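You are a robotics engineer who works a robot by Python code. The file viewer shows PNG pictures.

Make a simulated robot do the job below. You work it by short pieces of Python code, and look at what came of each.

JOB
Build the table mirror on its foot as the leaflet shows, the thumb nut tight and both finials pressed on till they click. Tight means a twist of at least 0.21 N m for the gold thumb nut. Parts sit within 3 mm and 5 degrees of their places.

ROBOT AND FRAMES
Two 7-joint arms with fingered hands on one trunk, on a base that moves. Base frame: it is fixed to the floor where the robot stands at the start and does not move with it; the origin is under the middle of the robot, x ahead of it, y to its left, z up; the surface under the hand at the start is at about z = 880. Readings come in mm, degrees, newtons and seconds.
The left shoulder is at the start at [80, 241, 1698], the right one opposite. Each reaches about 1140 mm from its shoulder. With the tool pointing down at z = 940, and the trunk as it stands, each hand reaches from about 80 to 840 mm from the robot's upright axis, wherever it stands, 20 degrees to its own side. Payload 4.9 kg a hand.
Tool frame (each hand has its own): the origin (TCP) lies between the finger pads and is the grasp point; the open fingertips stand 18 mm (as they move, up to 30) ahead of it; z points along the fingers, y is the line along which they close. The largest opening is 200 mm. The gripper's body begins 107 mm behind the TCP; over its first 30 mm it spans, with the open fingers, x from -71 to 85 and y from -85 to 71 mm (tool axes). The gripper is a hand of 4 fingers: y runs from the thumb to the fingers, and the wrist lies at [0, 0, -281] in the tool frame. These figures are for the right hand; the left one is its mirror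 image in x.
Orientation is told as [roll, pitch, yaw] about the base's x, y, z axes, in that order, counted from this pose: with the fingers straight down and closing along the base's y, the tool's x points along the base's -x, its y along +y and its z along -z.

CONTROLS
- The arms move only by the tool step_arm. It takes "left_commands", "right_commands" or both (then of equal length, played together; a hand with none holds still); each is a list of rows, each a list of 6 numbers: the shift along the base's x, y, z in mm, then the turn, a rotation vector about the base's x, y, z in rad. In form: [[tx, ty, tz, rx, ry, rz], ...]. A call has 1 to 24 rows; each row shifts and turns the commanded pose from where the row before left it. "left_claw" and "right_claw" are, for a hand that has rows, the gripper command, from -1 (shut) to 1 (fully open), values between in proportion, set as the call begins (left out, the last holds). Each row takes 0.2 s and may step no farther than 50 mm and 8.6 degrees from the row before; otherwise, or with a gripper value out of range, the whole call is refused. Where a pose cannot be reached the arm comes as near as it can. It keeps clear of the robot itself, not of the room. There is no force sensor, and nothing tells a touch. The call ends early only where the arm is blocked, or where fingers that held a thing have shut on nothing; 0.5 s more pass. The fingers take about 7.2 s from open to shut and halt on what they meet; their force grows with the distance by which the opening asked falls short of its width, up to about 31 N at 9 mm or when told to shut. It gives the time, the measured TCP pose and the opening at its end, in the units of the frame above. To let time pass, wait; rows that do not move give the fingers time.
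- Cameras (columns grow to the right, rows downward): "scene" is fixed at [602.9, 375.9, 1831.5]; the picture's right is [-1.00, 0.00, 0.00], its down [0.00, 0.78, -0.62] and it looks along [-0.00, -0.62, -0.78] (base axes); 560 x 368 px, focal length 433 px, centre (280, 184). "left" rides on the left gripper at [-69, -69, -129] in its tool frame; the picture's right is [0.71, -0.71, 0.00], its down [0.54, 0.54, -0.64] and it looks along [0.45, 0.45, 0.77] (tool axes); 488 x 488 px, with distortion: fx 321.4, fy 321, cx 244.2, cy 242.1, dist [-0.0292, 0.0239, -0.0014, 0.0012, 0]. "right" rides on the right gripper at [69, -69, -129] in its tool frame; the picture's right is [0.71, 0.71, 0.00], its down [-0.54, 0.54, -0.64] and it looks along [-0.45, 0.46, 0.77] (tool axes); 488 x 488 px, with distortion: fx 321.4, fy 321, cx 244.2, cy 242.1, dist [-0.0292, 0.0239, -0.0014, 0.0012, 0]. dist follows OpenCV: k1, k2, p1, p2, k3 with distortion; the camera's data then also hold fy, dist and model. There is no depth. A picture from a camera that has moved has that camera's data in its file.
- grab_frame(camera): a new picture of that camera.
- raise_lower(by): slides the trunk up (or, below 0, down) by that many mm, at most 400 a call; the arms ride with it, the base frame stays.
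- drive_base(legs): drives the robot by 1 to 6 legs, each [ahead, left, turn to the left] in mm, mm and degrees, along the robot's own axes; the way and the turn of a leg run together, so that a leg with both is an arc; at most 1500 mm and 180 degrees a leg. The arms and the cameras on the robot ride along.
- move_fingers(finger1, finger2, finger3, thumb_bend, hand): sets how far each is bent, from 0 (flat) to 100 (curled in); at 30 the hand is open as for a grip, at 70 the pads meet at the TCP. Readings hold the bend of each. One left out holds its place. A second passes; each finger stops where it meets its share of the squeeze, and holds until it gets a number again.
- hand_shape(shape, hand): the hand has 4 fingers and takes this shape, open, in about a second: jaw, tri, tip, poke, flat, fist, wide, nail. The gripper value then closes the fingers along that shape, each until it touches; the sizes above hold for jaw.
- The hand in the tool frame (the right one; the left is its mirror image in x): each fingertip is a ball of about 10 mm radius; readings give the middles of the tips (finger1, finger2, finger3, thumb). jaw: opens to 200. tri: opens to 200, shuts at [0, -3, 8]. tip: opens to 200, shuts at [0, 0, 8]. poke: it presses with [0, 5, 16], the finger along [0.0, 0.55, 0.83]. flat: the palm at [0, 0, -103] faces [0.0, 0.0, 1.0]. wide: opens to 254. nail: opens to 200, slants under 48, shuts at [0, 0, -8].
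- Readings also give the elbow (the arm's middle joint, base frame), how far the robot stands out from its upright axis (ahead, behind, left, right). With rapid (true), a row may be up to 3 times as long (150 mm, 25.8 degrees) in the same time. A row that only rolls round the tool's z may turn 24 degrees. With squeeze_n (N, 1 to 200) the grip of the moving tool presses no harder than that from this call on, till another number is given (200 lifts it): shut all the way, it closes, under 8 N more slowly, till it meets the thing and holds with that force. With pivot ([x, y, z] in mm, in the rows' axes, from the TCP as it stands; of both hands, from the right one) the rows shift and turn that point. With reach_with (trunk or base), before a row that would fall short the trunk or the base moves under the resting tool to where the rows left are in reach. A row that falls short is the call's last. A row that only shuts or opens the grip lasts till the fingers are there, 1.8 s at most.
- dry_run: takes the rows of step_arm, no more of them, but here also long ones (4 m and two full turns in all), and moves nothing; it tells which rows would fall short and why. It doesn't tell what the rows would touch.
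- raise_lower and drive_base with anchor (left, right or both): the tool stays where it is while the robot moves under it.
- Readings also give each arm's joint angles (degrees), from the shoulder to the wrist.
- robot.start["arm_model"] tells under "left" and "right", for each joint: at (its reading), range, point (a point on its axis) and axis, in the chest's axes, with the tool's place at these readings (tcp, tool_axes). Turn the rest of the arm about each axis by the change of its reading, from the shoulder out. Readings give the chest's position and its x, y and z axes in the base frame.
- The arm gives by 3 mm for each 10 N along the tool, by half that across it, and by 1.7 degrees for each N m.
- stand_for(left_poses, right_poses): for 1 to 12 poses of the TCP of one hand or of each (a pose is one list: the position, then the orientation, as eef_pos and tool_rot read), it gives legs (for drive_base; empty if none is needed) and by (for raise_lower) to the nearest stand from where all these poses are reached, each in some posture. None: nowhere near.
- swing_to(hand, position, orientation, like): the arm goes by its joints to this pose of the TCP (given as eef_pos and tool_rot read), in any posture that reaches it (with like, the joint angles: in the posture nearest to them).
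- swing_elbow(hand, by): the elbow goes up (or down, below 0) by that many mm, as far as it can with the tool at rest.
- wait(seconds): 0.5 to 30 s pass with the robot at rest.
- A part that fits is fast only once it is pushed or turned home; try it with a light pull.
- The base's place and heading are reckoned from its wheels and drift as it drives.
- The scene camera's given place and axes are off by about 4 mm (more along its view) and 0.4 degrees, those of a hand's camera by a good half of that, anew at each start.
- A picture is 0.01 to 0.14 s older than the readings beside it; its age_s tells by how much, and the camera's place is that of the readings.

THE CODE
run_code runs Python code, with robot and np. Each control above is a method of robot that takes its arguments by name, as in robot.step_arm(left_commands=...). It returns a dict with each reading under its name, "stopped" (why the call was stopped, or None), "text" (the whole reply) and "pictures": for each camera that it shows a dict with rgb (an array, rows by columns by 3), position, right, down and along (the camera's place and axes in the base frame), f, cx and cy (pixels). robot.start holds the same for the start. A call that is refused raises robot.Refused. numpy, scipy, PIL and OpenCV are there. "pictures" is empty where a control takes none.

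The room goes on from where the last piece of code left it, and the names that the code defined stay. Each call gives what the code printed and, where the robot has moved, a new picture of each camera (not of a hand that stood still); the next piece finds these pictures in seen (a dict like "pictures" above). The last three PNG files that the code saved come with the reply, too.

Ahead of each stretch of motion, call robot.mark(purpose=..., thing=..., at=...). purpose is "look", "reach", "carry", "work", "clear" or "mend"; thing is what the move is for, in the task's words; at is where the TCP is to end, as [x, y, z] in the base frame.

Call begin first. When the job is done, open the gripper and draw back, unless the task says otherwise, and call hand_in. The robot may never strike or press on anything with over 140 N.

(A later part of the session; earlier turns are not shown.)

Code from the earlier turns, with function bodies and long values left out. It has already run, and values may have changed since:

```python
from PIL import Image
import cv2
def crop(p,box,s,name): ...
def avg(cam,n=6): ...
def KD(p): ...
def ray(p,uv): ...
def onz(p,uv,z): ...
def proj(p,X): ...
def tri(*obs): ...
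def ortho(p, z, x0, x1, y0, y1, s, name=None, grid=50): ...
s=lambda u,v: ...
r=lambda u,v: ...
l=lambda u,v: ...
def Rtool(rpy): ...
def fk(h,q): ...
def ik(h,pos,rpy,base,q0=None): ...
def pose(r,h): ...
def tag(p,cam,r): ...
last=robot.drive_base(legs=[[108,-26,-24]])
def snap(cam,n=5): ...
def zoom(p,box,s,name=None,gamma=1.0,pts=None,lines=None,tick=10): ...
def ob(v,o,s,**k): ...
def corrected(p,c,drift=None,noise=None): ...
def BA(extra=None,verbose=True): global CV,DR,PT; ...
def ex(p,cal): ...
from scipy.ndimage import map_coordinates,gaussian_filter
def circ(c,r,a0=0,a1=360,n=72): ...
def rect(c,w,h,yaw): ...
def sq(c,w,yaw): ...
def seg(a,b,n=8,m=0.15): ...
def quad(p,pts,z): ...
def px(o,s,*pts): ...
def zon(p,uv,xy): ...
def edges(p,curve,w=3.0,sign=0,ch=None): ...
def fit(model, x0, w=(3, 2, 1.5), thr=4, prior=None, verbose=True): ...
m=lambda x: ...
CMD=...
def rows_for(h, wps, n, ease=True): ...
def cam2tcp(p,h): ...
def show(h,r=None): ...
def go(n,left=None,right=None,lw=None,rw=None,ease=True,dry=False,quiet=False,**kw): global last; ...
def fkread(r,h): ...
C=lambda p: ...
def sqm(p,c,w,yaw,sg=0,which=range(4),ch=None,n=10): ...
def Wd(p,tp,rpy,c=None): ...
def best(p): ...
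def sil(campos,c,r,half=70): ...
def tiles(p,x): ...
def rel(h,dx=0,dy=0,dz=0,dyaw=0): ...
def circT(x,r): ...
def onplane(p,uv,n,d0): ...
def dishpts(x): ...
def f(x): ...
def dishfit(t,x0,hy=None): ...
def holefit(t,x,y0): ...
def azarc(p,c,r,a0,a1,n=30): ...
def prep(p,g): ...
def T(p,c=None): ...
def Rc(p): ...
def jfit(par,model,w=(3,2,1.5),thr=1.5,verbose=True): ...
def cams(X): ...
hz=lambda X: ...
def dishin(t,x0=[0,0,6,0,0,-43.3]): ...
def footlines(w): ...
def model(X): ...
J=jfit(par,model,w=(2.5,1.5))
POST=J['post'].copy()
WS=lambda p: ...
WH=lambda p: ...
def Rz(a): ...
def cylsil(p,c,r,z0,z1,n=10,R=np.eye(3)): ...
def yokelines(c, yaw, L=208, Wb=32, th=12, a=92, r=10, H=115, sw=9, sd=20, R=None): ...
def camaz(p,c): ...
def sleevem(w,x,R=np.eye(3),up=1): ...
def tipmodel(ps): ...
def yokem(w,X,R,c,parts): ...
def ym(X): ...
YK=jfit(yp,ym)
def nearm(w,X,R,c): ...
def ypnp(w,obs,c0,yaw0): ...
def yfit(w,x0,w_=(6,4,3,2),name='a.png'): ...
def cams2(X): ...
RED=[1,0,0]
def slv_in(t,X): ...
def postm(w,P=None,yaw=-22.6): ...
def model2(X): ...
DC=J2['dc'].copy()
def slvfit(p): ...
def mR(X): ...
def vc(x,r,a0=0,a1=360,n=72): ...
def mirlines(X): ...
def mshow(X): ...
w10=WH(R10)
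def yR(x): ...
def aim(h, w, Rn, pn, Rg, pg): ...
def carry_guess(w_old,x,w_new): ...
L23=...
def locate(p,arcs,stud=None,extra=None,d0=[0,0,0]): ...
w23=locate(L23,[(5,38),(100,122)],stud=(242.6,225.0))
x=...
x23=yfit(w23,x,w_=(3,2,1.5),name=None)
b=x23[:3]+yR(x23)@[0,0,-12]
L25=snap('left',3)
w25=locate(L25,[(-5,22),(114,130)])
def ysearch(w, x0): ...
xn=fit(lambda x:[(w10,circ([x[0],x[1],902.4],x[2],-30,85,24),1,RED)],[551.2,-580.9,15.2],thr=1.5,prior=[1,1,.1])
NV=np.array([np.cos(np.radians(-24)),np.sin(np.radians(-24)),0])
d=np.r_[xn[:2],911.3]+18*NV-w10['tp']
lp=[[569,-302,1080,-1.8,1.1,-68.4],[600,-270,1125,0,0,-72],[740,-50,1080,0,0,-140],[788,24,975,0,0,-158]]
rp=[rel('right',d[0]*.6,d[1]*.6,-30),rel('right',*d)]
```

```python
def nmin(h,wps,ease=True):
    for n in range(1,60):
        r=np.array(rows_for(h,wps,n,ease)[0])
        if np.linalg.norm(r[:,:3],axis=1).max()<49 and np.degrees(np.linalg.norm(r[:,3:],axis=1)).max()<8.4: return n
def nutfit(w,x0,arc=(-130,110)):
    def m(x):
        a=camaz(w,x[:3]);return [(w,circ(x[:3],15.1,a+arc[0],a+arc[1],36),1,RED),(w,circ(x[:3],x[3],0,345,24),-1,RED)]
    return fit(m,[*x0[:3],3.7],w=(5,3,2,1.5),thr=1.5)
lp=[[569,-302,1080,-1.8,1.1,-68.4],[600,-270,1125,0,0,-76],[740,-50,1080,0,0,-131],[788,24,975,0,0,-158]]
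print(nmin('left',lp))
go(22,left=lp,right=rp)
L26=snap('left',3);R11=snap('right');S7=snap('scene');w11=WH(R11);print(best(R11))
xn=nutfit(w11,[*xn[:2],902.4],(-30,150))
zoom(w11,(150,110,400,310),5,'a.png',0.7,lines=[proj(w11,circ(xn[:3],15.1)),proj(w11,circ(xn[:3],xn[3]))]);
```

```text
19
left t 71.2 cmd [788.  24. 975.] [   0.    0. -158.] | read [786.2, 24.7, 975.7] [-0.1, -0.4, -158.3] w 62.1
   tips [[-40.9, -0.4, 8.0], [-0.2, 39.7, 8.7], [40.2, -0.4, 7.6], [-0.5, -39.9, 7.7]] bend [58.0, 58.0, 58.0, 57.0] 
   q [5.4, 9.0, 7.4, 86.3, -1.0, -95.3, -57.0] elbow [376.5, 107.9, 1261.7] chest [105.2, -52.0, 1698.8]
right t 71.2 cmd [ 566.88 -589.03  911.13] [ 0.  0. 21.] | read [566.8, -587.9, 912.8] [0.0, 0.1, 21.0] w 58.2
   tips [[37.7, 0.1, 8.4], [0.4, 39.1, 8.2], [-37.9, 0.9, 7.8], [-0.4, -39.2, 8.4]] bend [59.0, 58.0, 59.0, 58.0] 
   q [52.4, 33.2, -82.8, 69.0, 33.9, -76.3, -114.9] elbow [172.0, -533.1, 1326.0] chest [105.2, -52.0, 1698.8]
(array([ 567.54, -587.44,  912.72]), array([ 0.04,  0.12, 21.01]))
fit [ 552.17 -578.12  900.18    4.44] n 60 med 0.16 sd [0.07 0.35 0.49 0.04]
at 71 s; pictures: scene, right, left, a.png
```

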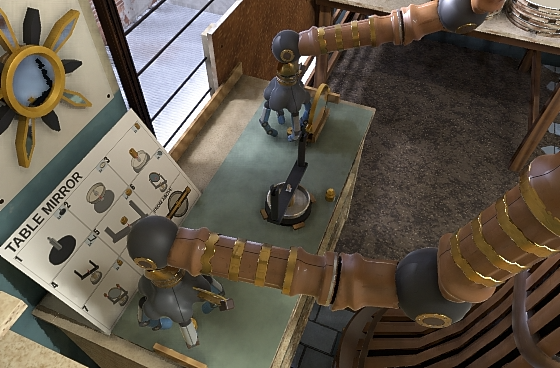

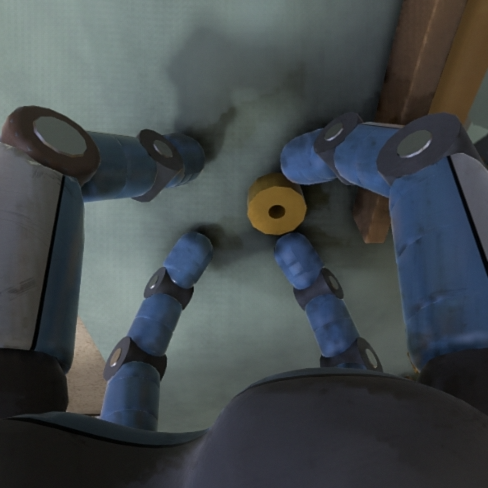

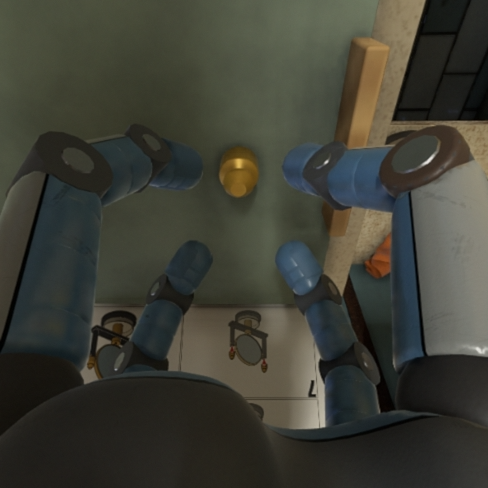

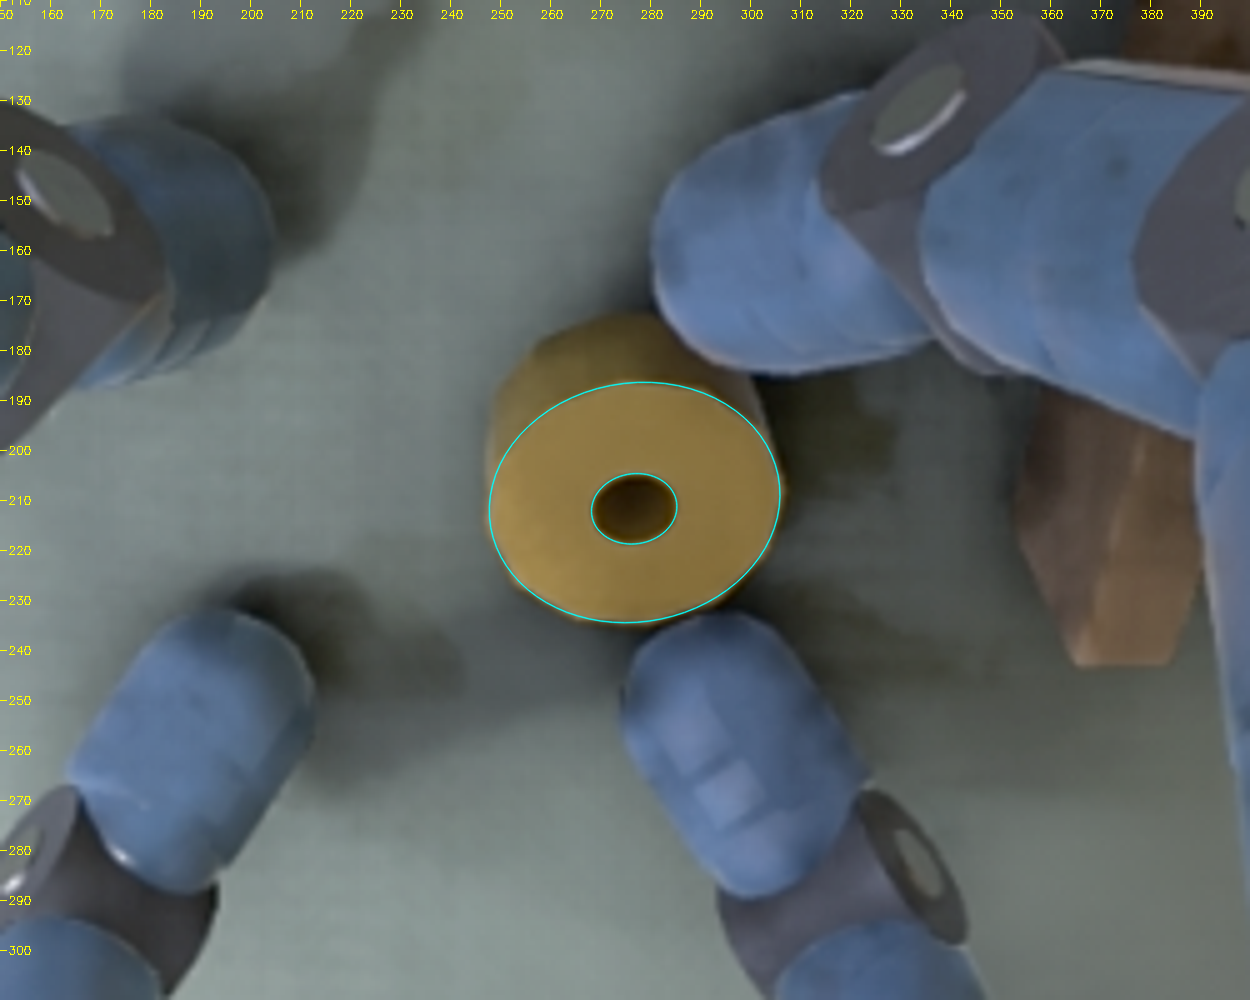

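```python
def nutfit(w,x0,arc=(-130,110)):
    def m(x):
        a=camaz(w,x[:3]);return [(w,circ(x[:3],14.8,a+arc[0],a+arc[1],36),1,RED),(w,circ(x[:3],4.35,0,345,24),-1,RED)]
    return fit(m,x0[:3],w=(5,3,2,1.5),thr=1.5)
def nutfind(p):
    a=p['rgb'].astype(int);m=((a[...,0]-a[...,2])>35).astype(np.uint8);m[:150]=0;m[270:]=0;m[:,:190]=0;m[:,320:]=0
    m=cv2.erode(cv2.morphologyEx(m,cv2.MORPH_CLOSE,np.ones((21,21),np.uint8)),np.ones((25,25),np.uint8))
    g=gaussian_filter(a[...,0].astype(float),3)-gaussian_filter(a[...,0].astype(float),8);g[m==0]=999;v,u=np.unravel_index(g.argmin(),g.shape);return u+.5,v+.5
robot.mark(purpose='work',thing='thumb nut',at=[586,-596,911])
go(3,right=[rel('right',0,0.5,-2)],rw=38,quiet=True)
go(4,right=[rel('right',*(20*NV))])
R12=snap('right',3);w12=WH(R12);xn=nutfit(w12,onz(w12,nutfind(R12),903),(-90,90));print(nutfind(R12),'rel',xn-w12['tp'],(xn-w12['tp'])@NV)
```

```text
right t 74.4 cmd [ 585.15 -596.67  909.13] [ 0.  0. 21.] | read [578.9, -593.1, 913.3] [0.3, 0.6, 20.9] w 37.5
   tips [[31.4, -0.5, 8.6], [1.5, 31.8, 10.5], [-27.7, 0.0, 7.6], [-0.3, -28.5, 7.5]] bend [61.0, 61.0, 63.0, 62.0] 
   q [49.1, 34.7, -81.1, 66.2, 35.3, -75.9, -114.9] elbow [190.1, -541.8, 1331.1] chest [105.8, -51.7, 1697.8]
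STOPPED stopped in row 3 (right hand): the held thing left the tool; the commanded pose is now the measured one
t: 74.4
left_eef_pos: [786.6, 23.7, 974.3]
left_tool_rot: [-0.1, -0.4, -158.1]
left_width: 62.1
left_shape: jaw
left_bend: [58.0, 58.0, 58.0, 57.0]
left_fingertips: [[-40.9, -0.4, 8.0], [-0.2, 39.7, 8.7], [40.2, -0.4, 7.6], [-0.5, -39.9, 7.7]]
left_joint angles: [5.4, 9.0, 7.4, 86.2, -1.0, -95.2, -57.0]
left_elbow: [376.5, 107.9, 1261.7]
right_eef_pos: [578.9, -593.1, 913.3]
right_tool_rot: [0.3, 0.6, 20.9]
right_width: 37.5
right_shape: jaw
right_bend: [61.0, 61.0, 63.0, 62.0]
right_fingertips: [[31.4, -0.5, 8.6], [1.5, 31.8, 10.5], [-27.7, 0.0, 7.6], [-0.3, -28.5, 7.5]]
right_joint angles: [49.1, 34.7, -81.1, 66.2, 35.3, -75.9, -114.9]
right_elbow: [190.1, -541.8, 1331.1]
right joints allow a turn about the tool's z of: [310.0, -70.0]
trunk travel left (down, up): [-716.0, 124.0]
robot x, y, heading: [100.5, -47.1, -24.1]
stands out: [733.0, 300.0, 420.0, 500.0]
chest position: [105.8, -51.7, 1697.8]
chest axes: [[0.9132, -0.4075, -0.0041], [0.4075, 0.9132, 0.0004], [0.0036, -0.002, 1.0]]
stopped in row 3 (right hand): the held thing left the tool; the commanded pose is now the measured one
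fit [ 565.52 -583.93  902.11] n 54 med 0.18 sd [0.1  0.36 0.49]
(np.float64(272.5), np.float64(212.5)) rel [-13.63   8.92 -11.66] -16.075159314938762
at 75 s; pictures: scene, right
```

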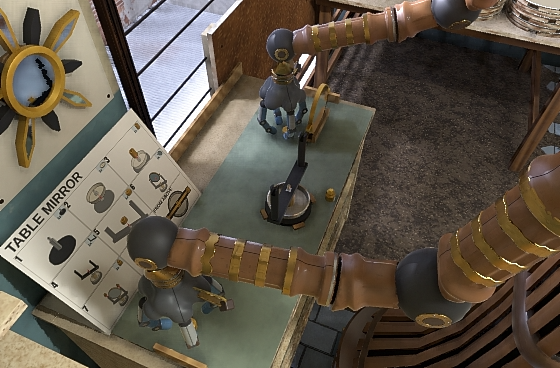

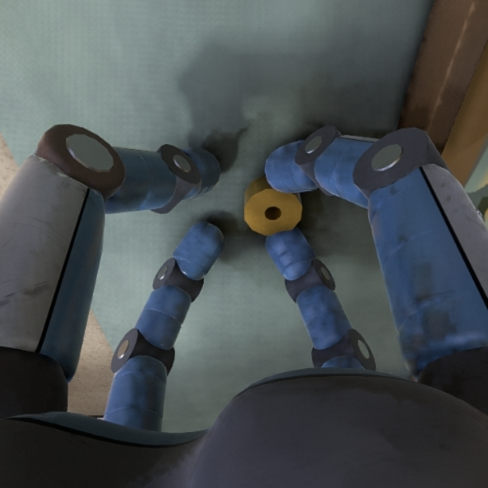

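```python
b=best(R12);CMD['right']=[b[0].copy(),b[1].copy()];print(b)
pn=onz(w12,proj(w12,xn)[0],902.6);print(pn)
robot.mark(purpose='reach',thing='thumb nut',at=[567,-585,911])
go(1,right=[],rw=47,quiet=True)
g=pn+2*NV
go(3,right=[[g[0],g[1],912.5,21]])
R13=snap('right',3);w13=WH(R13);xn=nutfit(w13,onz(w13,nutfind(R13),903),(-90,90));print('rel',xn-w13['tp'],onz(w13,proj(w13,xn)[0],902.6)-w13['tp'])
```

```text
(array([ 579.15, -592.85,  913.77]), array([ 0.21,  0.6 , 20.86]))
[ 565.44 -584.26  902.6 ]
right t 77.2 cmd [ 567.27 -585.07  912.5 ] [ 0.  0. 21.] | read [565.6, -585.2, 911.2] [0.0, 0.1, 20.9] w 46.6
   tips [[33.0, 0.5, 7.9], [-0.1, 33.5, 8.0], [-33.1, 0.9, 8.3], [0.3, -33.4, 8.1]] bend [61.0, 61.0, 61.0, 61.0] 
   q [52.7, 32.8, -82.9, 69.4, 33.4, -76.5, -114.8] elbow [170.5, -530.5, 1326.0] chest [106.0, -52.7, 1698.3]
fit [ 560.55 -583.18  901.42] n 60 med 0.11 sd [0.13 0.32 0.45]
rel [-5.55  1.93 -9.77] [-5.83  1.18 -8.59]
at 77 s; pictures: scene, right
```

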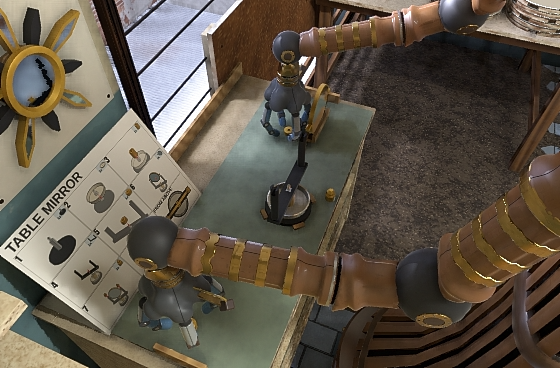

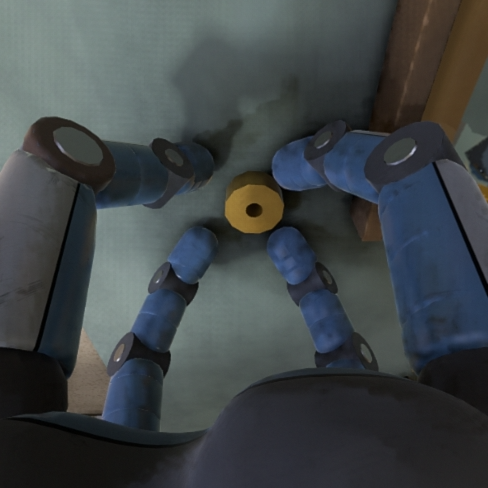

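```python
go(5,right=[rel('right',*(-2.5*NV+[0,0,-1]))],rw=25,squeeze_n=20)
R14=snap('right',3);w14=WH(R14);xn=nutfit(w14,onz(w14,nutfind(R14),903),(-90,90));print('rel',xn-w14['tp'],'tool',w14['tR'].T@(xn-w14['tp']))
zoom(w14,(180,150,310,280),8,'a.png',0.7,lines=[proj(w14,circ(xn[:3],14.8)),proj(w14,circ(xn[:3]-[0,0,12],14.8))]);
```

```text
right t 79.5 cmd [ 564.98 -584.05  911.5 ] [ 0.  0. 21.] | read [562.3, -583.7, 910.4] [0.0, 0.1, 20.9] w 28.7
   tips [[21.6, -0.2, 6.3], [0.5, 20.7, 5.9], [-20.2, -0.1, 5.6], [0.3, -21.4, 6.1]] bend [66.0, 66.0, 67.0, 65.0] 
   q [53.4, 32.5, -83.3, 70.0, 33.0, -76.6, -114.8] elbow [167.3, -530.7, 1323.0] chest [106.1, -52.8, 1698.3]
fit [ 562.88 -583.08  902.43] n 44 med 0.1 sd [0.16 0.35 0.52]
rel [-0.53  0.96 -8.62] tool [0.14 1.1  8.62]
at 80 s; pictures: scene, right, a.png
```

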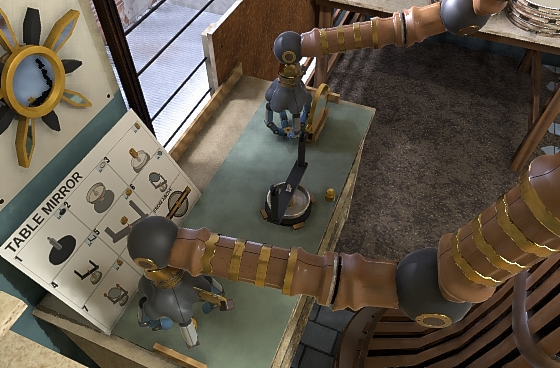

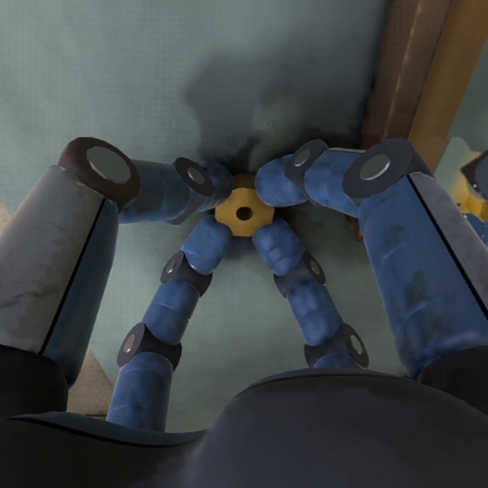

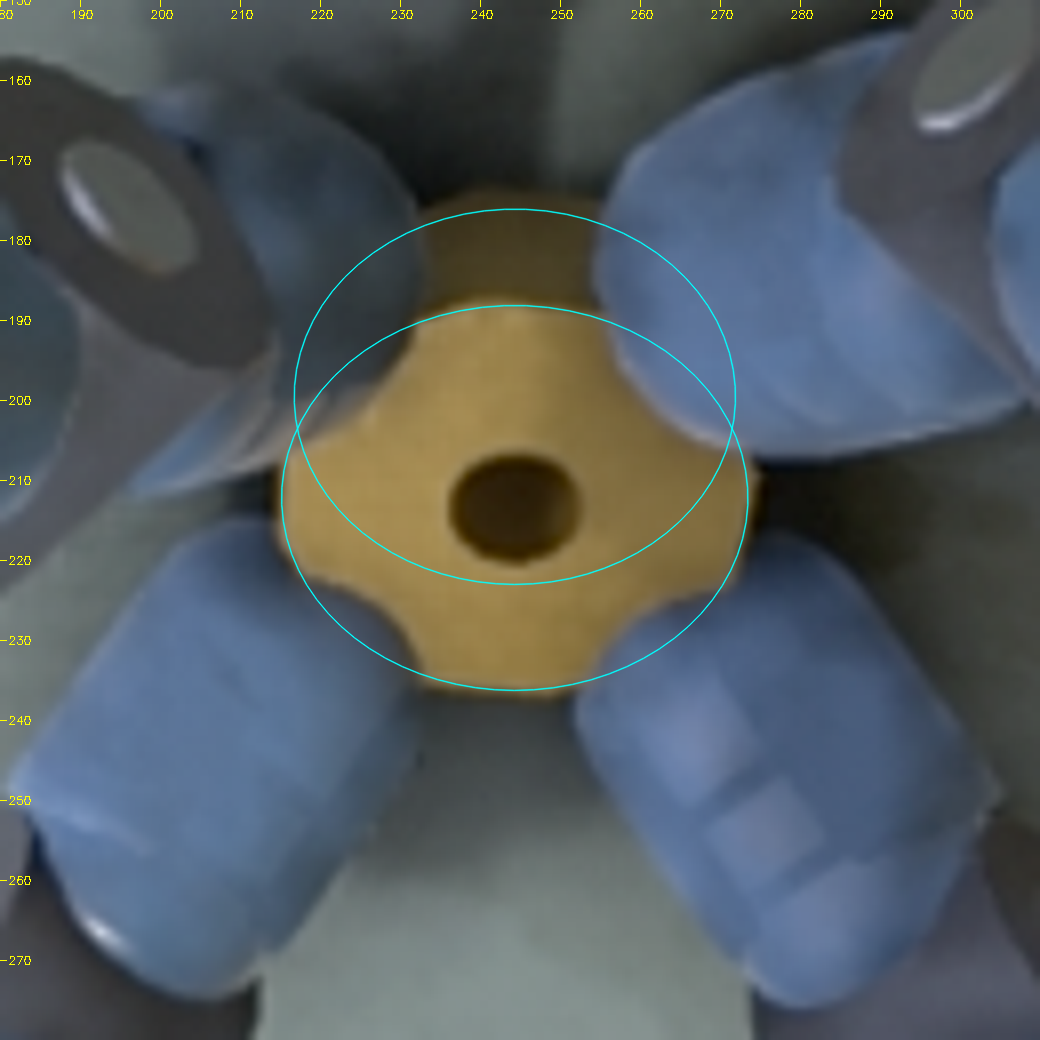

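```python
def nuthole(p,guess=None):
    t=T(p);u=guess or nutfind(p)
    x=fit(lambda x:[(t,circ([x[0],x[1],8],x[2],0,345,24),1,RED)],[*onplane(t,u,[0,0,1],8)[:2],4.3],thr=1.5,verbose=False)
    uv=proj(t,[x[0],x[1],8])[0];o,d=ray(t,uv);s_=-(o[:2]@d[:2])/(d[:2]@d[:2]);print('nut hole px',uv,'on axis',o+s_*d,'r',x[2].round(2));return o+s_*d
n0=nuthole(R14)
robot.mark(purpose='carry',thing='thumb nut',at=[568.7,-303.7,1005])
go(2,right=[rel('right',*(6*NV+[0,0,14]))],quiet=True)
n1=nuthole(snap('right',2))
if n1[2]-n0[2]<1.2:
    rp=[[590,-580,965,25],[640,-480,1020,60],[645,-355,1022,95],[*(POST+28*NV[:2]),1014,100]]
    go(16,right=rp,dry=True)
    go(max(16,nmin('right',rp)),right=rp)
    R15=snap('right');n1=nuthole(R15);w15=WH(R15);print(best(R15))
    zoom(w15,(120,30,400,300),4,'a.png',0.7,lines=[proj(w15,k) for k in (circ(DC,56.18),circ([*POST,J['zst']],J['rst']),sq([*POST,966],15,-22.6))])
```

```text
nut hole px [244.37 213.64] on axis [0.63 0.63 7.64] r 4.38
nut hole px [244.38 213.64] on axis [0.63 0.63 7.64] r 4.38
every row is in reach
right fingertips at the last pose, as now bent (base frame): [[596.0, -336.0, 1008.0], [572.0, -318.0, 1008.0], [589.0, -295.0, 1008.0], [613.0, -311.0, 1007.0]]
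right t 84.3 cmd [ 594.24 -315.06 1014.  ] [  0.   0. 100.] | read [592.1, -312.5, 1014.5] [-0.2, -0.2, 100.1] w 28.3
   tips [[21.6, -0.2, 6.3], [-0.1, 20.9, 7.4], [-20.2, -0.1, 5.6], [0.3, -21.4, 6.1]] bend [66.0, 66.0, 67.0, 65.0] 
   q [38.2, 41.9, -100.5, 93.6, 41.0, -85.3, -152.2] elbow [246.6, -540.8, 1359.2] chest [105.2, -51.3, 1697.9]
nut hole px [244.57 213.46] on axis [0.7 0.7 7.8] r 4.37
(array([ 592.82, -312.42, 1014.57]), array([ -0.16,  -0.18, 100.13]))
at 84 s; pictures: scene, right, a.png
```

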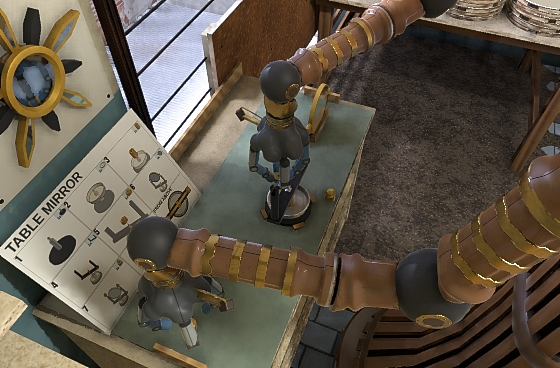

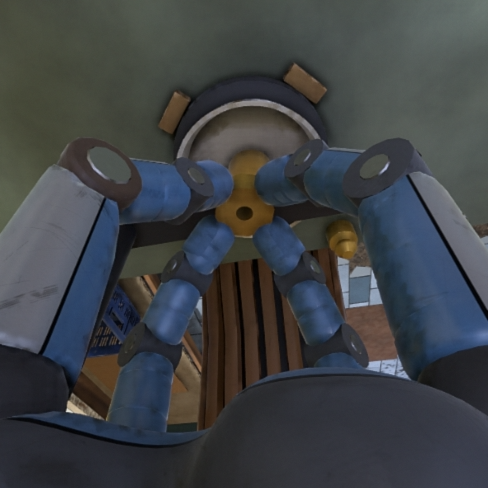

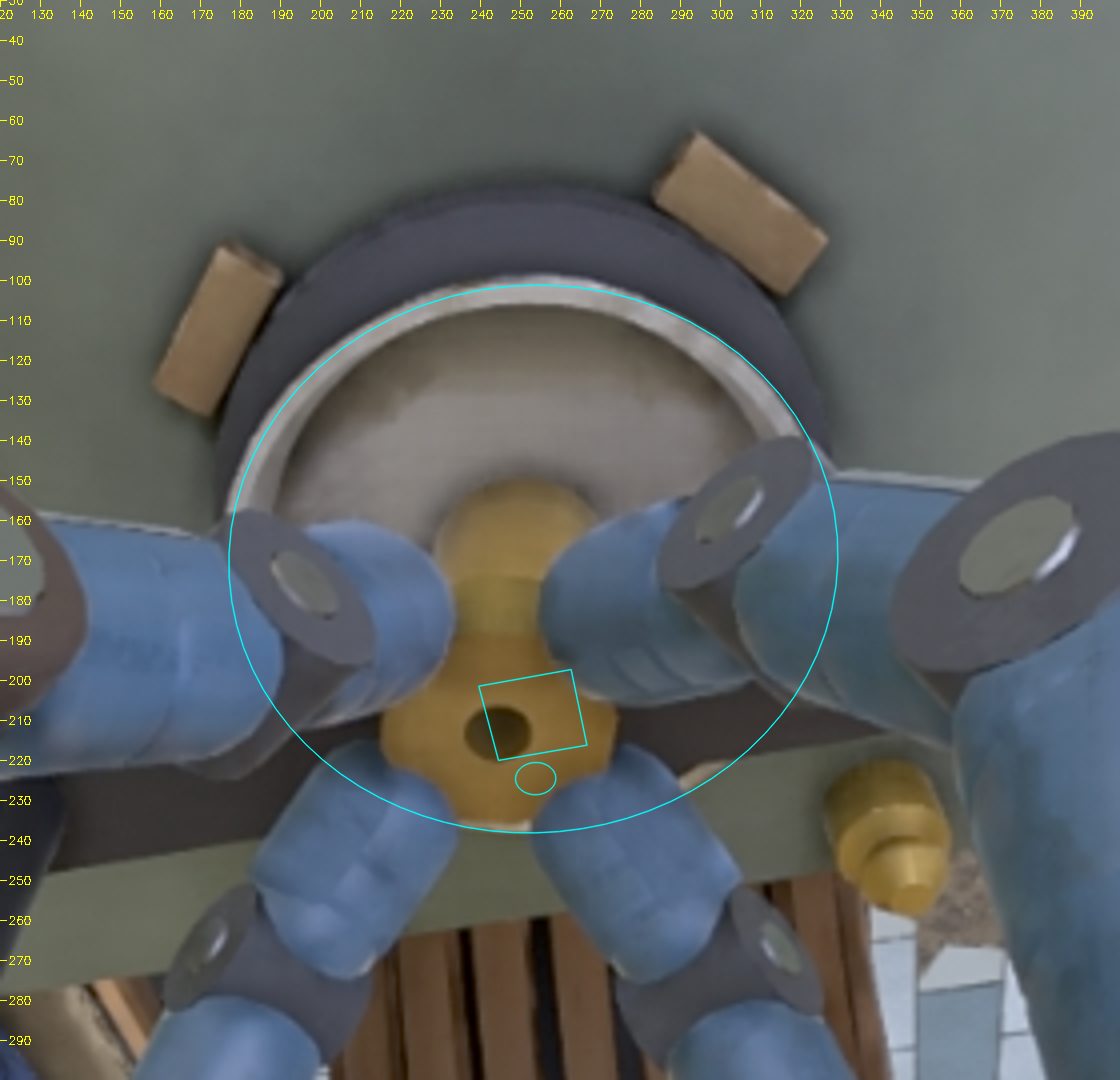

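```python
w15=locate(R15,[(-105,35)],d0=[-1.2,.6,0])
t15=T(R15);NUT=onplane(t15,(244.55,213.5),[0,0,1],8.1);print(NUT)
nb=w15['tp']+w15['tR']@(NUT+[0,0,14]);d=np.r_[POST,986]-nb;print(nb,d)
go(5,right=[rel('right',d[0]*.9,d[1]*.9,d[2]*.5),rel('right',*d)])
R16=snap('right');nuthole(R16,(244.5,213.5));w16=locate(R16,[(-125,55)]);nb=w16['tp']+w16['tR']@(NUT+[0,0,14]);print(nb,POST)
zoom(w16,(120,30,400,300),4,'a.png',0.7,lines=[proj(w16,k) for k in (circ(DC,56.18),circ([*POST,J['zst']],J['rst']),rect([*POST,966],32.3,208,-22.6))]);
```

```text
n 39 med px 0.08
  d [-0.81 -0.74  0.44] +- [0.14 0.13 0.55]
  r [0.01 0.01 0.  ] +- [0.06 0.06 0.06]
[0.53 0.86 8.1 ]
[ 591.3  -313.76  992.91] [-22.64  10.09  -6.91]
right t 86.1 cmd [ 571.6  -304.96 1007.09] [  0.   0. 100.] | read [568.9, -303.4, 1007.6] [-0.1, -0.2, 100.1] w 28.2
   tips [[21.6, -0.2, 6.3], [-0.1, 20.9, 7.4], [-20.2, -0.1, 5.6], [-0.6, -19.6, 6.5]] bend [66.0, 66.0, 67.0, 65.0] 
   q [40.9, 40.8, -103.8, 96.1, 39.4, -85.5, -150.6] elbow [230.0, -544.5, 1352.7] chest [105.0, -51.3, 1697.9]
nut hole px [244.64 213.81] on axis [0.73 0.72 7.48] r 4.38
n 55 med px 0.1
  d [-0.91  0.37 -0.31] +- [0.09 0.1  0.33]
  r [ 0.01 -0.   -0.  ] +- [0.06 0.06 0.06]
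[ 568.73 -304.12  985.44] [ 568.66 -303.67]
at 86 s; pictures: scene, right, a.png
```

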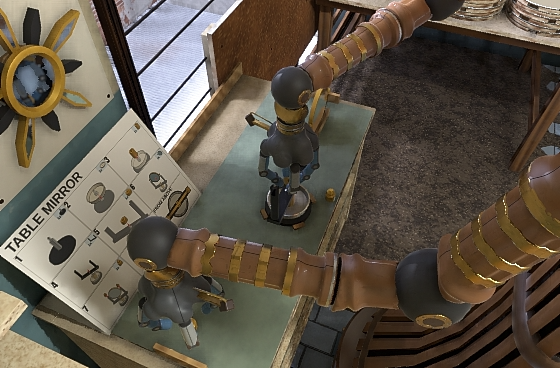

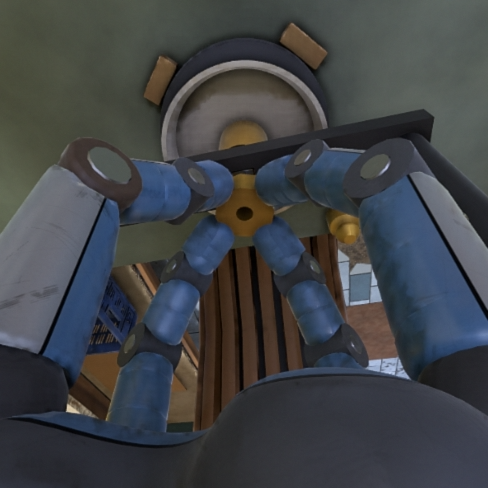

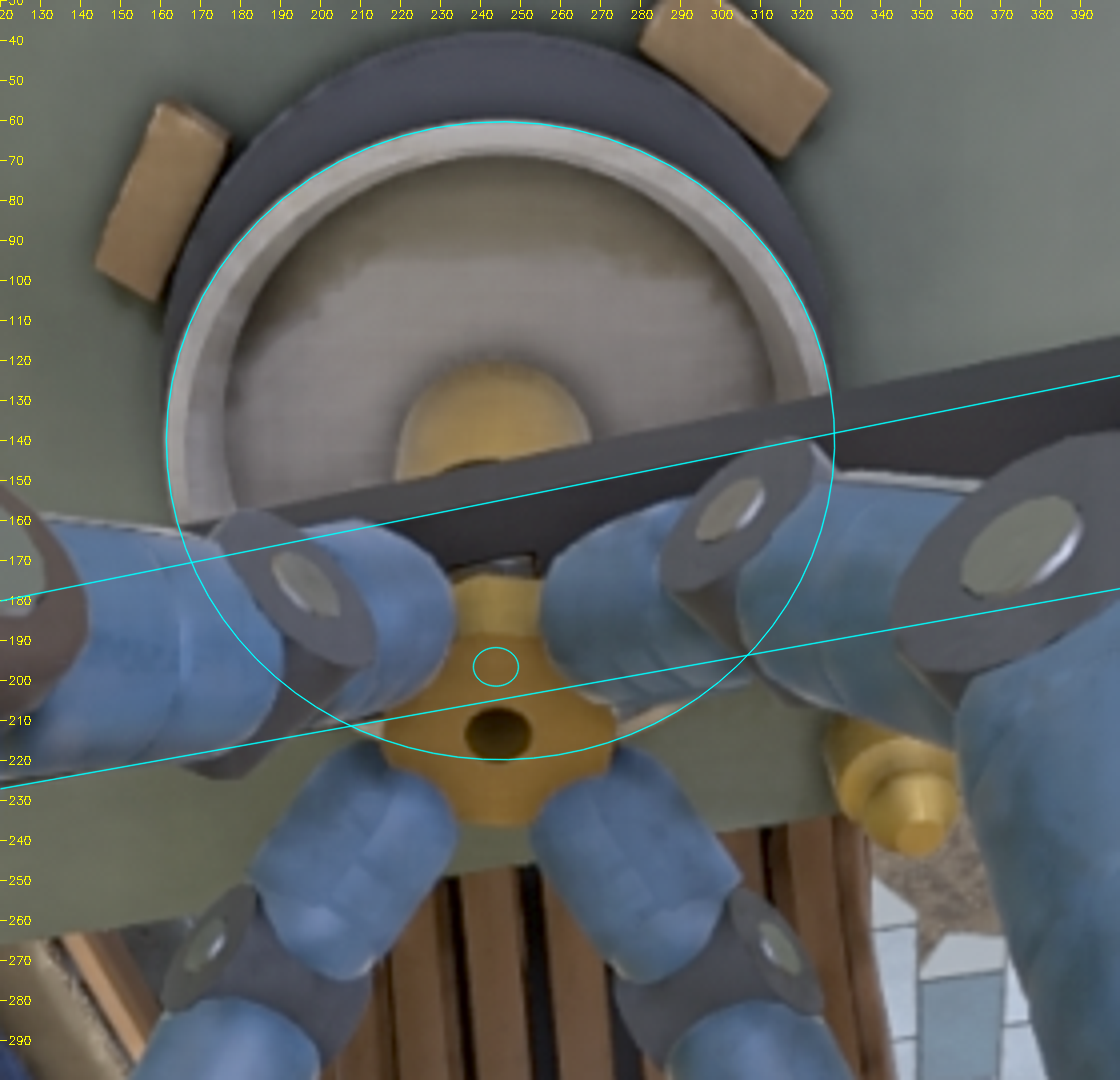

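```python
def autoloc(p,d0=[0,0,0],verbose=False):
    # hand pose from the dish rim, on the arc that faces the camera
    b=best(p);w=Wd(p,*b);a=camaz(w,DC)+180
    def m(X):
        w=Wd(p,b[0]+X['d'],b[1]+X['r']);return [(w,circ(DC,56.18,a-75,a+75,50),1)],[]
    X=jfit(dict(d=([0,0,0],.9,d0),r=([0,0,0],.06)),m,w=(5,3,2,1.5),thr=4,verbose=verbose);w=Wd(p,b[0]+X['d'],b[1]+X['r']);print('hand at',w['tp'],b[1],'(readings',b[0],') minus cmd',w['tp']-CMD[p['cam']][0]);return w
def screw(deg,dz,n,off=None,dxy=(0,0),**kw):
    global last
    h='right';p0,e0=CMD[h];off=np.zeros(3) if off is None else np.r_[off[:2],0]
    P=[];c=p0+Rtool(e0)@off
    for i in range(n+1):
        e=e0+[0,0,deg*i/n];P.append(c-Rtool(e)@off+np.array([*dxy,dz])*i/n)
    rows=[[*map(float,P[i+1]-P[i]),0,0,float(np.radians(deg/n))] for i in range(n)]
    last=robot.step_arm(right_commands=rows,**kw);CMD[h]=[P[-1],e];show(h)
    if last['stopped']: print('STOPPED',last['stopped'])
robot.mark(purpose='work',thing='thumb nut',at=[568.7,-303.7,1002])
go(3,right=[rel('right',0,0.4,-5)])
R17=snap('right',3);nuthole(R17,(244.5,213.5));w17r=autoloc(R17)
try: screw(-120,-1.2,8,NUT)
except robot.Refused as e: print(e);screw(-120,-1.2,15,NUT)
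R18=snap('right',3);nuthole(R18,(244.5,213.5));w18=autoloc(R18)
zoom(w18,(120,30,400,300),4,'a.png',0.7,lines=[proj(w18,k) for k in (circ(DC,56.18),circ([*POST,J['zst']],J['rst']),rect([*POST,966],32.3,208,-22.6))]);
```

```text
right t 87.0 cmd [ 571.6  -304.56 1002.09] [  0.   0. 100.] | read [569.3, -303.7, 1003.1] [-0.1, -0.3, 100.1] w 28.2
   tips [[21.6, -0.2, 6.3], [-0.1, 20.9, 7.4], [-20.2, -0.1, 5.6], [-0.6, -19.6, 6.5]] bend [66.0, 66.0, 67.0, 65.0] 
   q [40.7, 40.7, -103.8, 95.4, 39.4, -84.9, -150.9] elbow [228.9, -538.1, 1351.4] chest [104.8, -51.0, 1697.9]
nut hole px [244.56 214.06] on axis [0.7  0.7  7.27] r 4.38
hand at [ 569.48 -303.66 1002.56] [ -0.1   -0.26 100.12] (readings [ 569.89 -303.   1002.62] ) minus cmd [-2.12  0.9   0.47]
right t 89.1 cmd [ 571.05 -306.22 1000.89] [  0.   0. -20.] | read [570.0, -303.9, 1001.5] [-0.3, -0.1, -20.3] w 28.2
   tips [[21.6, -0.2, 6.3], [-0.1, 20.9, 7.4], [-20.2, -0.1, 5.6], [-0.6, -19.6, 6.5]] bend [66.0, 66.0, 67.0, 65.0] 
   q [40.3, 13.7, -76.0, 95.0, 13.0, -98.2, -56.5] elbow [162.5, -386.0, 1264.2] chest [104.5, -50.4, 1697.1]
nut hole px [244.97 213.76] on axis [0.85 0.84 7.52] r 4.37
hand at [ 569.62 -304.91 1001.17] [ -0.28  -0.09 -20.29] (readings [ 569.7  -304.05 1001.14] ) minus cmd [-1.43  1.31  0.27]
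at 89 s; pictures: scene, right, a.png
```

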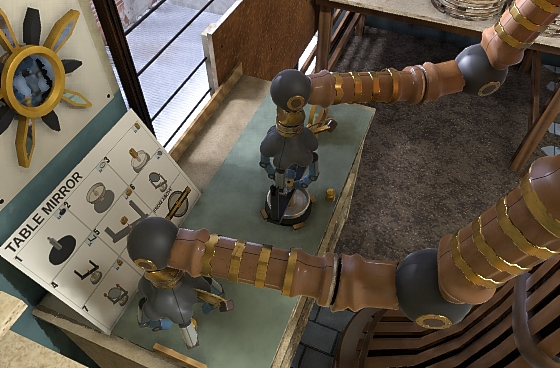

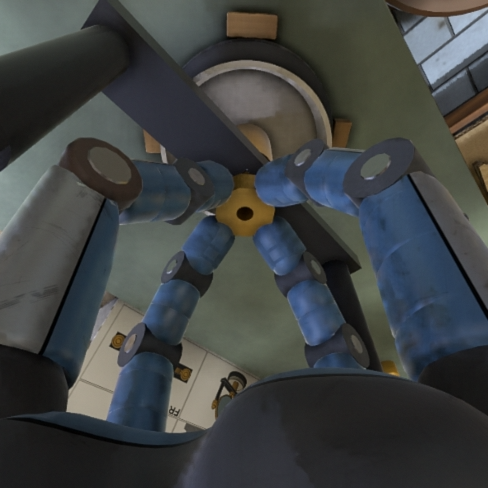

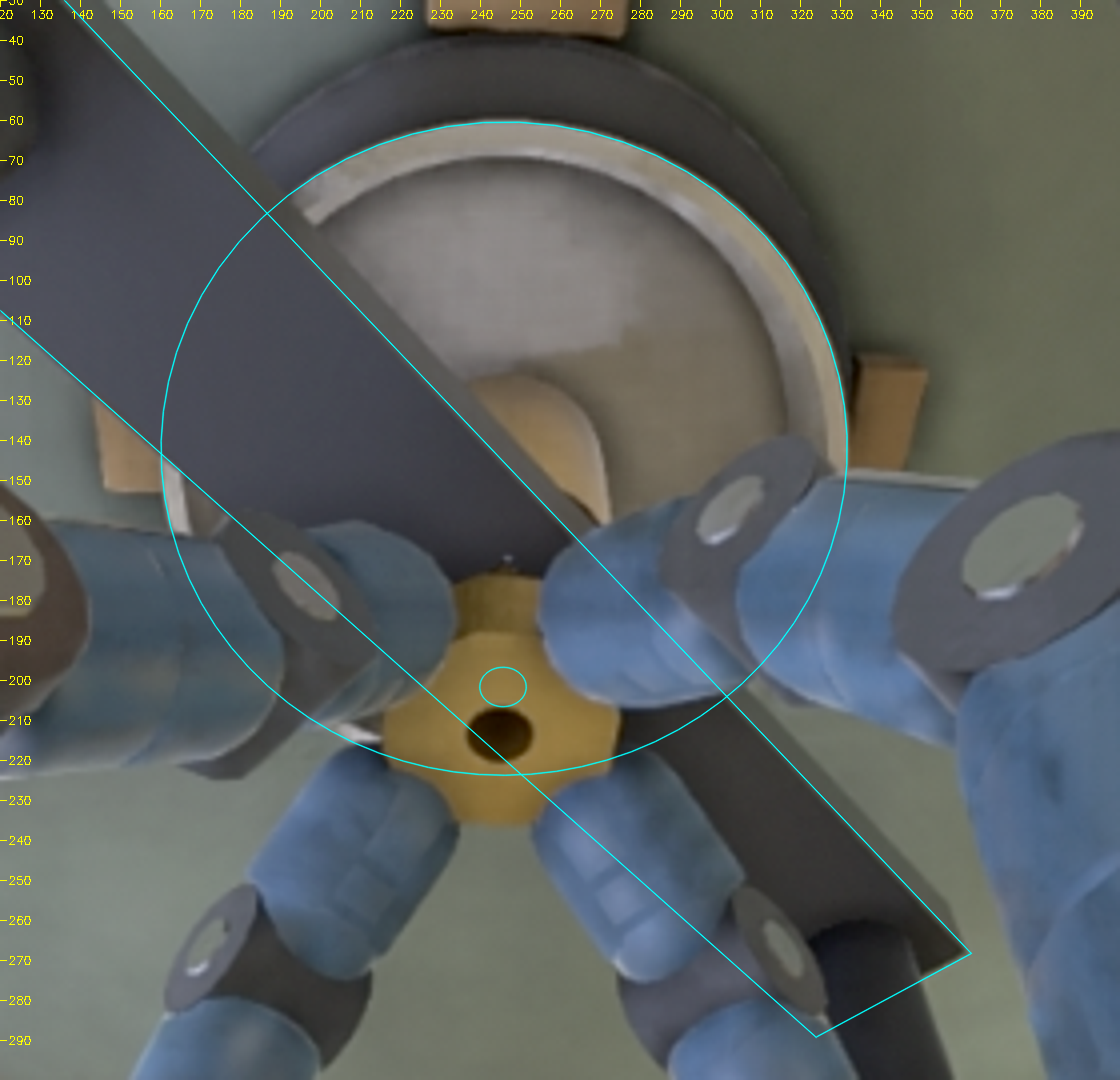

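```python
screw(-210,-3.6,11,NUT)
print([l for l in last['text'].split('\n') if 'allow' in l])
R19=snap('right',3);nuthole(R19,(244.5,213.5));w19r=autoloc(R19)
def nview(w,name='a.png'): zoom(w,(120,30,400,300),4,name,0.7,lines=[proj(w,k) for k in (circ(DC,56.18),rect([*POST,966],32.3,208,-22.6))])
nview(w19r)
```

```text
right t 91.6 cmd [ 571.17 -304.27  997.29] [   0.    0. -230.] | read [570.0, -301.1, 998.3] [-0.1, -0.2, 130.2] w 28.2
   tips [[21.6, -0.2, 6.3], [-0.1, 20.9, 7.4], [-20.1, -1.0, 6.4], [-0.2, -20.8, 7.3]] bend [66.0, 66.0, 67.0, 65.0] 
   q [15.0, 6.0, -42.4, 94.7, 4.3, -98.9, 143.7] elbow [152.6, -327.0, 1254.9] chest [105.1, -50.5, 1697.0]
["right joints allow a turn about the tool's z of: [30.0, -360.0]"]
nut hole px [244.38 213.31] on axis [0.63 0.63 7.92] r 4.36
hand at [ 568.95 -302.62  998.17] [ -0.08  -0.23 130.21] (readings [ 570.13 -301.36  998.38] ) minus cmd [-2.22  1.65  0.88]
at 92 s; pictures: scene, right, a.png
```

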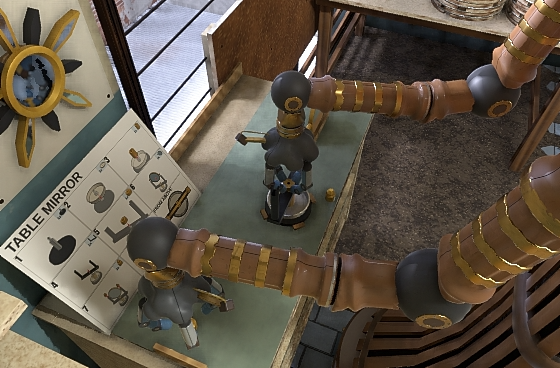

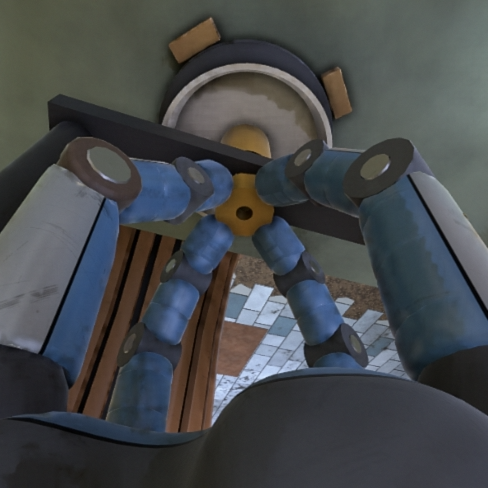

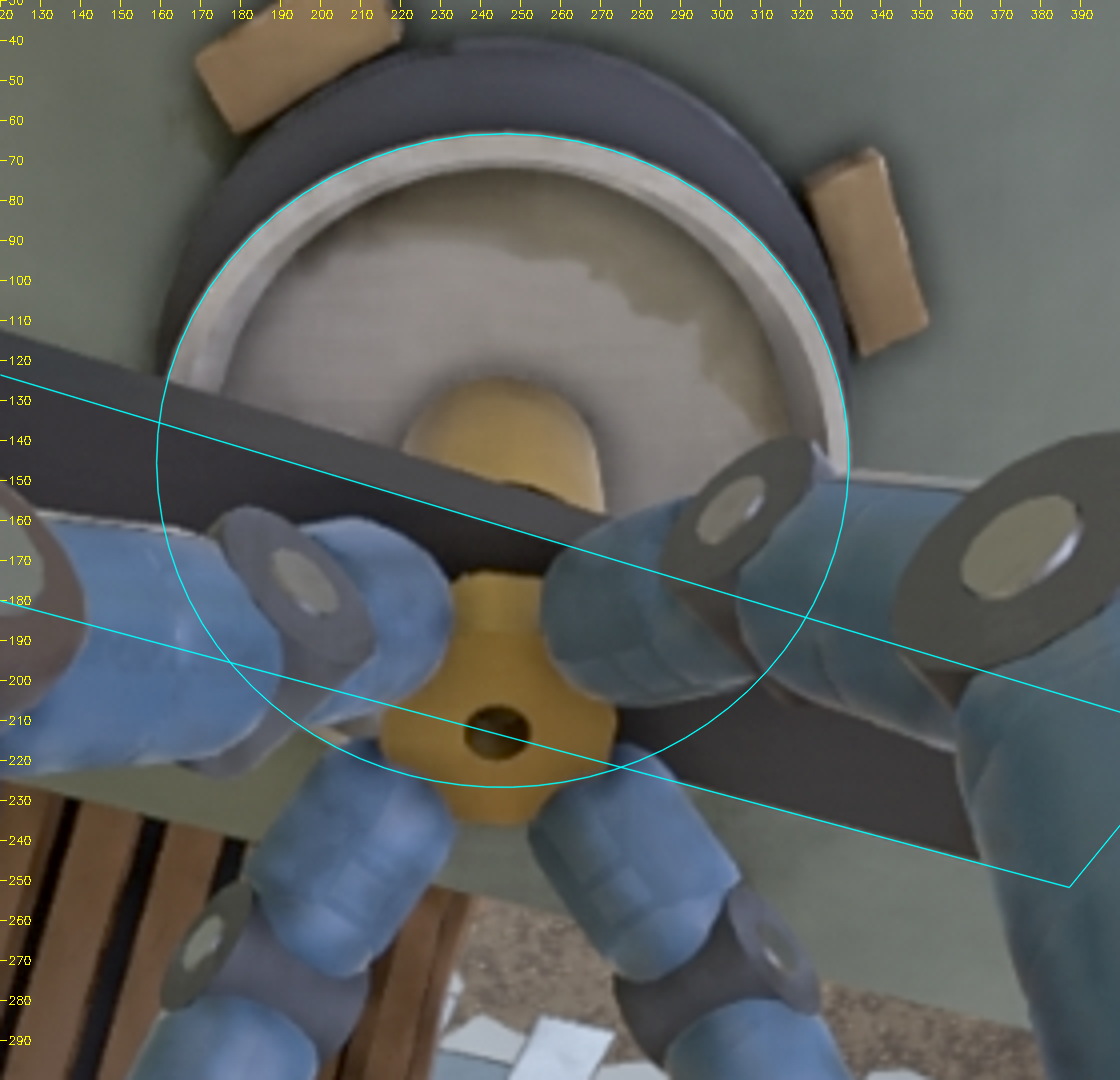

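```python
ims=[]
for p,(g1,g2) in((R19,((104,162),(374,165))),(R13,((75,144),(399,150)))):
    t=T(p);L=[]
    for w_ in(12.5,):
        c=onplane(t,g1,[1,0,0],w_);c2=onplane(t,g2,[0,1,0],-w_);print(p['tips'][[3,0]].ravel(),c,c2)
        L+=[proj(t,vc(0,11)+c),proj(t,vc(0,11)[:,[1,0,2]]+c2)]
    ims.append(np.hstack([zoom(t,(10,100,170,230),4,None,0.7,lines=L),zoom(t,(320,100,480,230),4,None,0.7,lines=L)]))
Image.fromarray(np.vstack(ims)).save('a.png')
t=T(R19)
for w_ in(11,12.5): print('far',onplane(t,(132,344),[0,1,0],-w_),onplane(t,(360,346),[1,0,0],w_))
zoom(t,(100,240,390,390),4,'b.png',0.7);
```

```text
[ -0.2 -20.8   7.3  21.6  -0.2   6.3] [ 12.5  -64.6  -46.63] [ 63.21 -12.5  -46.22]
[  0.3 -33.4   8.1  33.    0.5   7.9] [ 12.5  -72.41 -47.79] [ 70.06 -12.5  -47.45]
far [-58.85 -11.   -45.79] [ 11.    66.2  -43.26]
far [-55.39 -12.5  -48.01] [ 12.5   62.64 -45.51]
at 92 s; pictures: a.png, b.png
```

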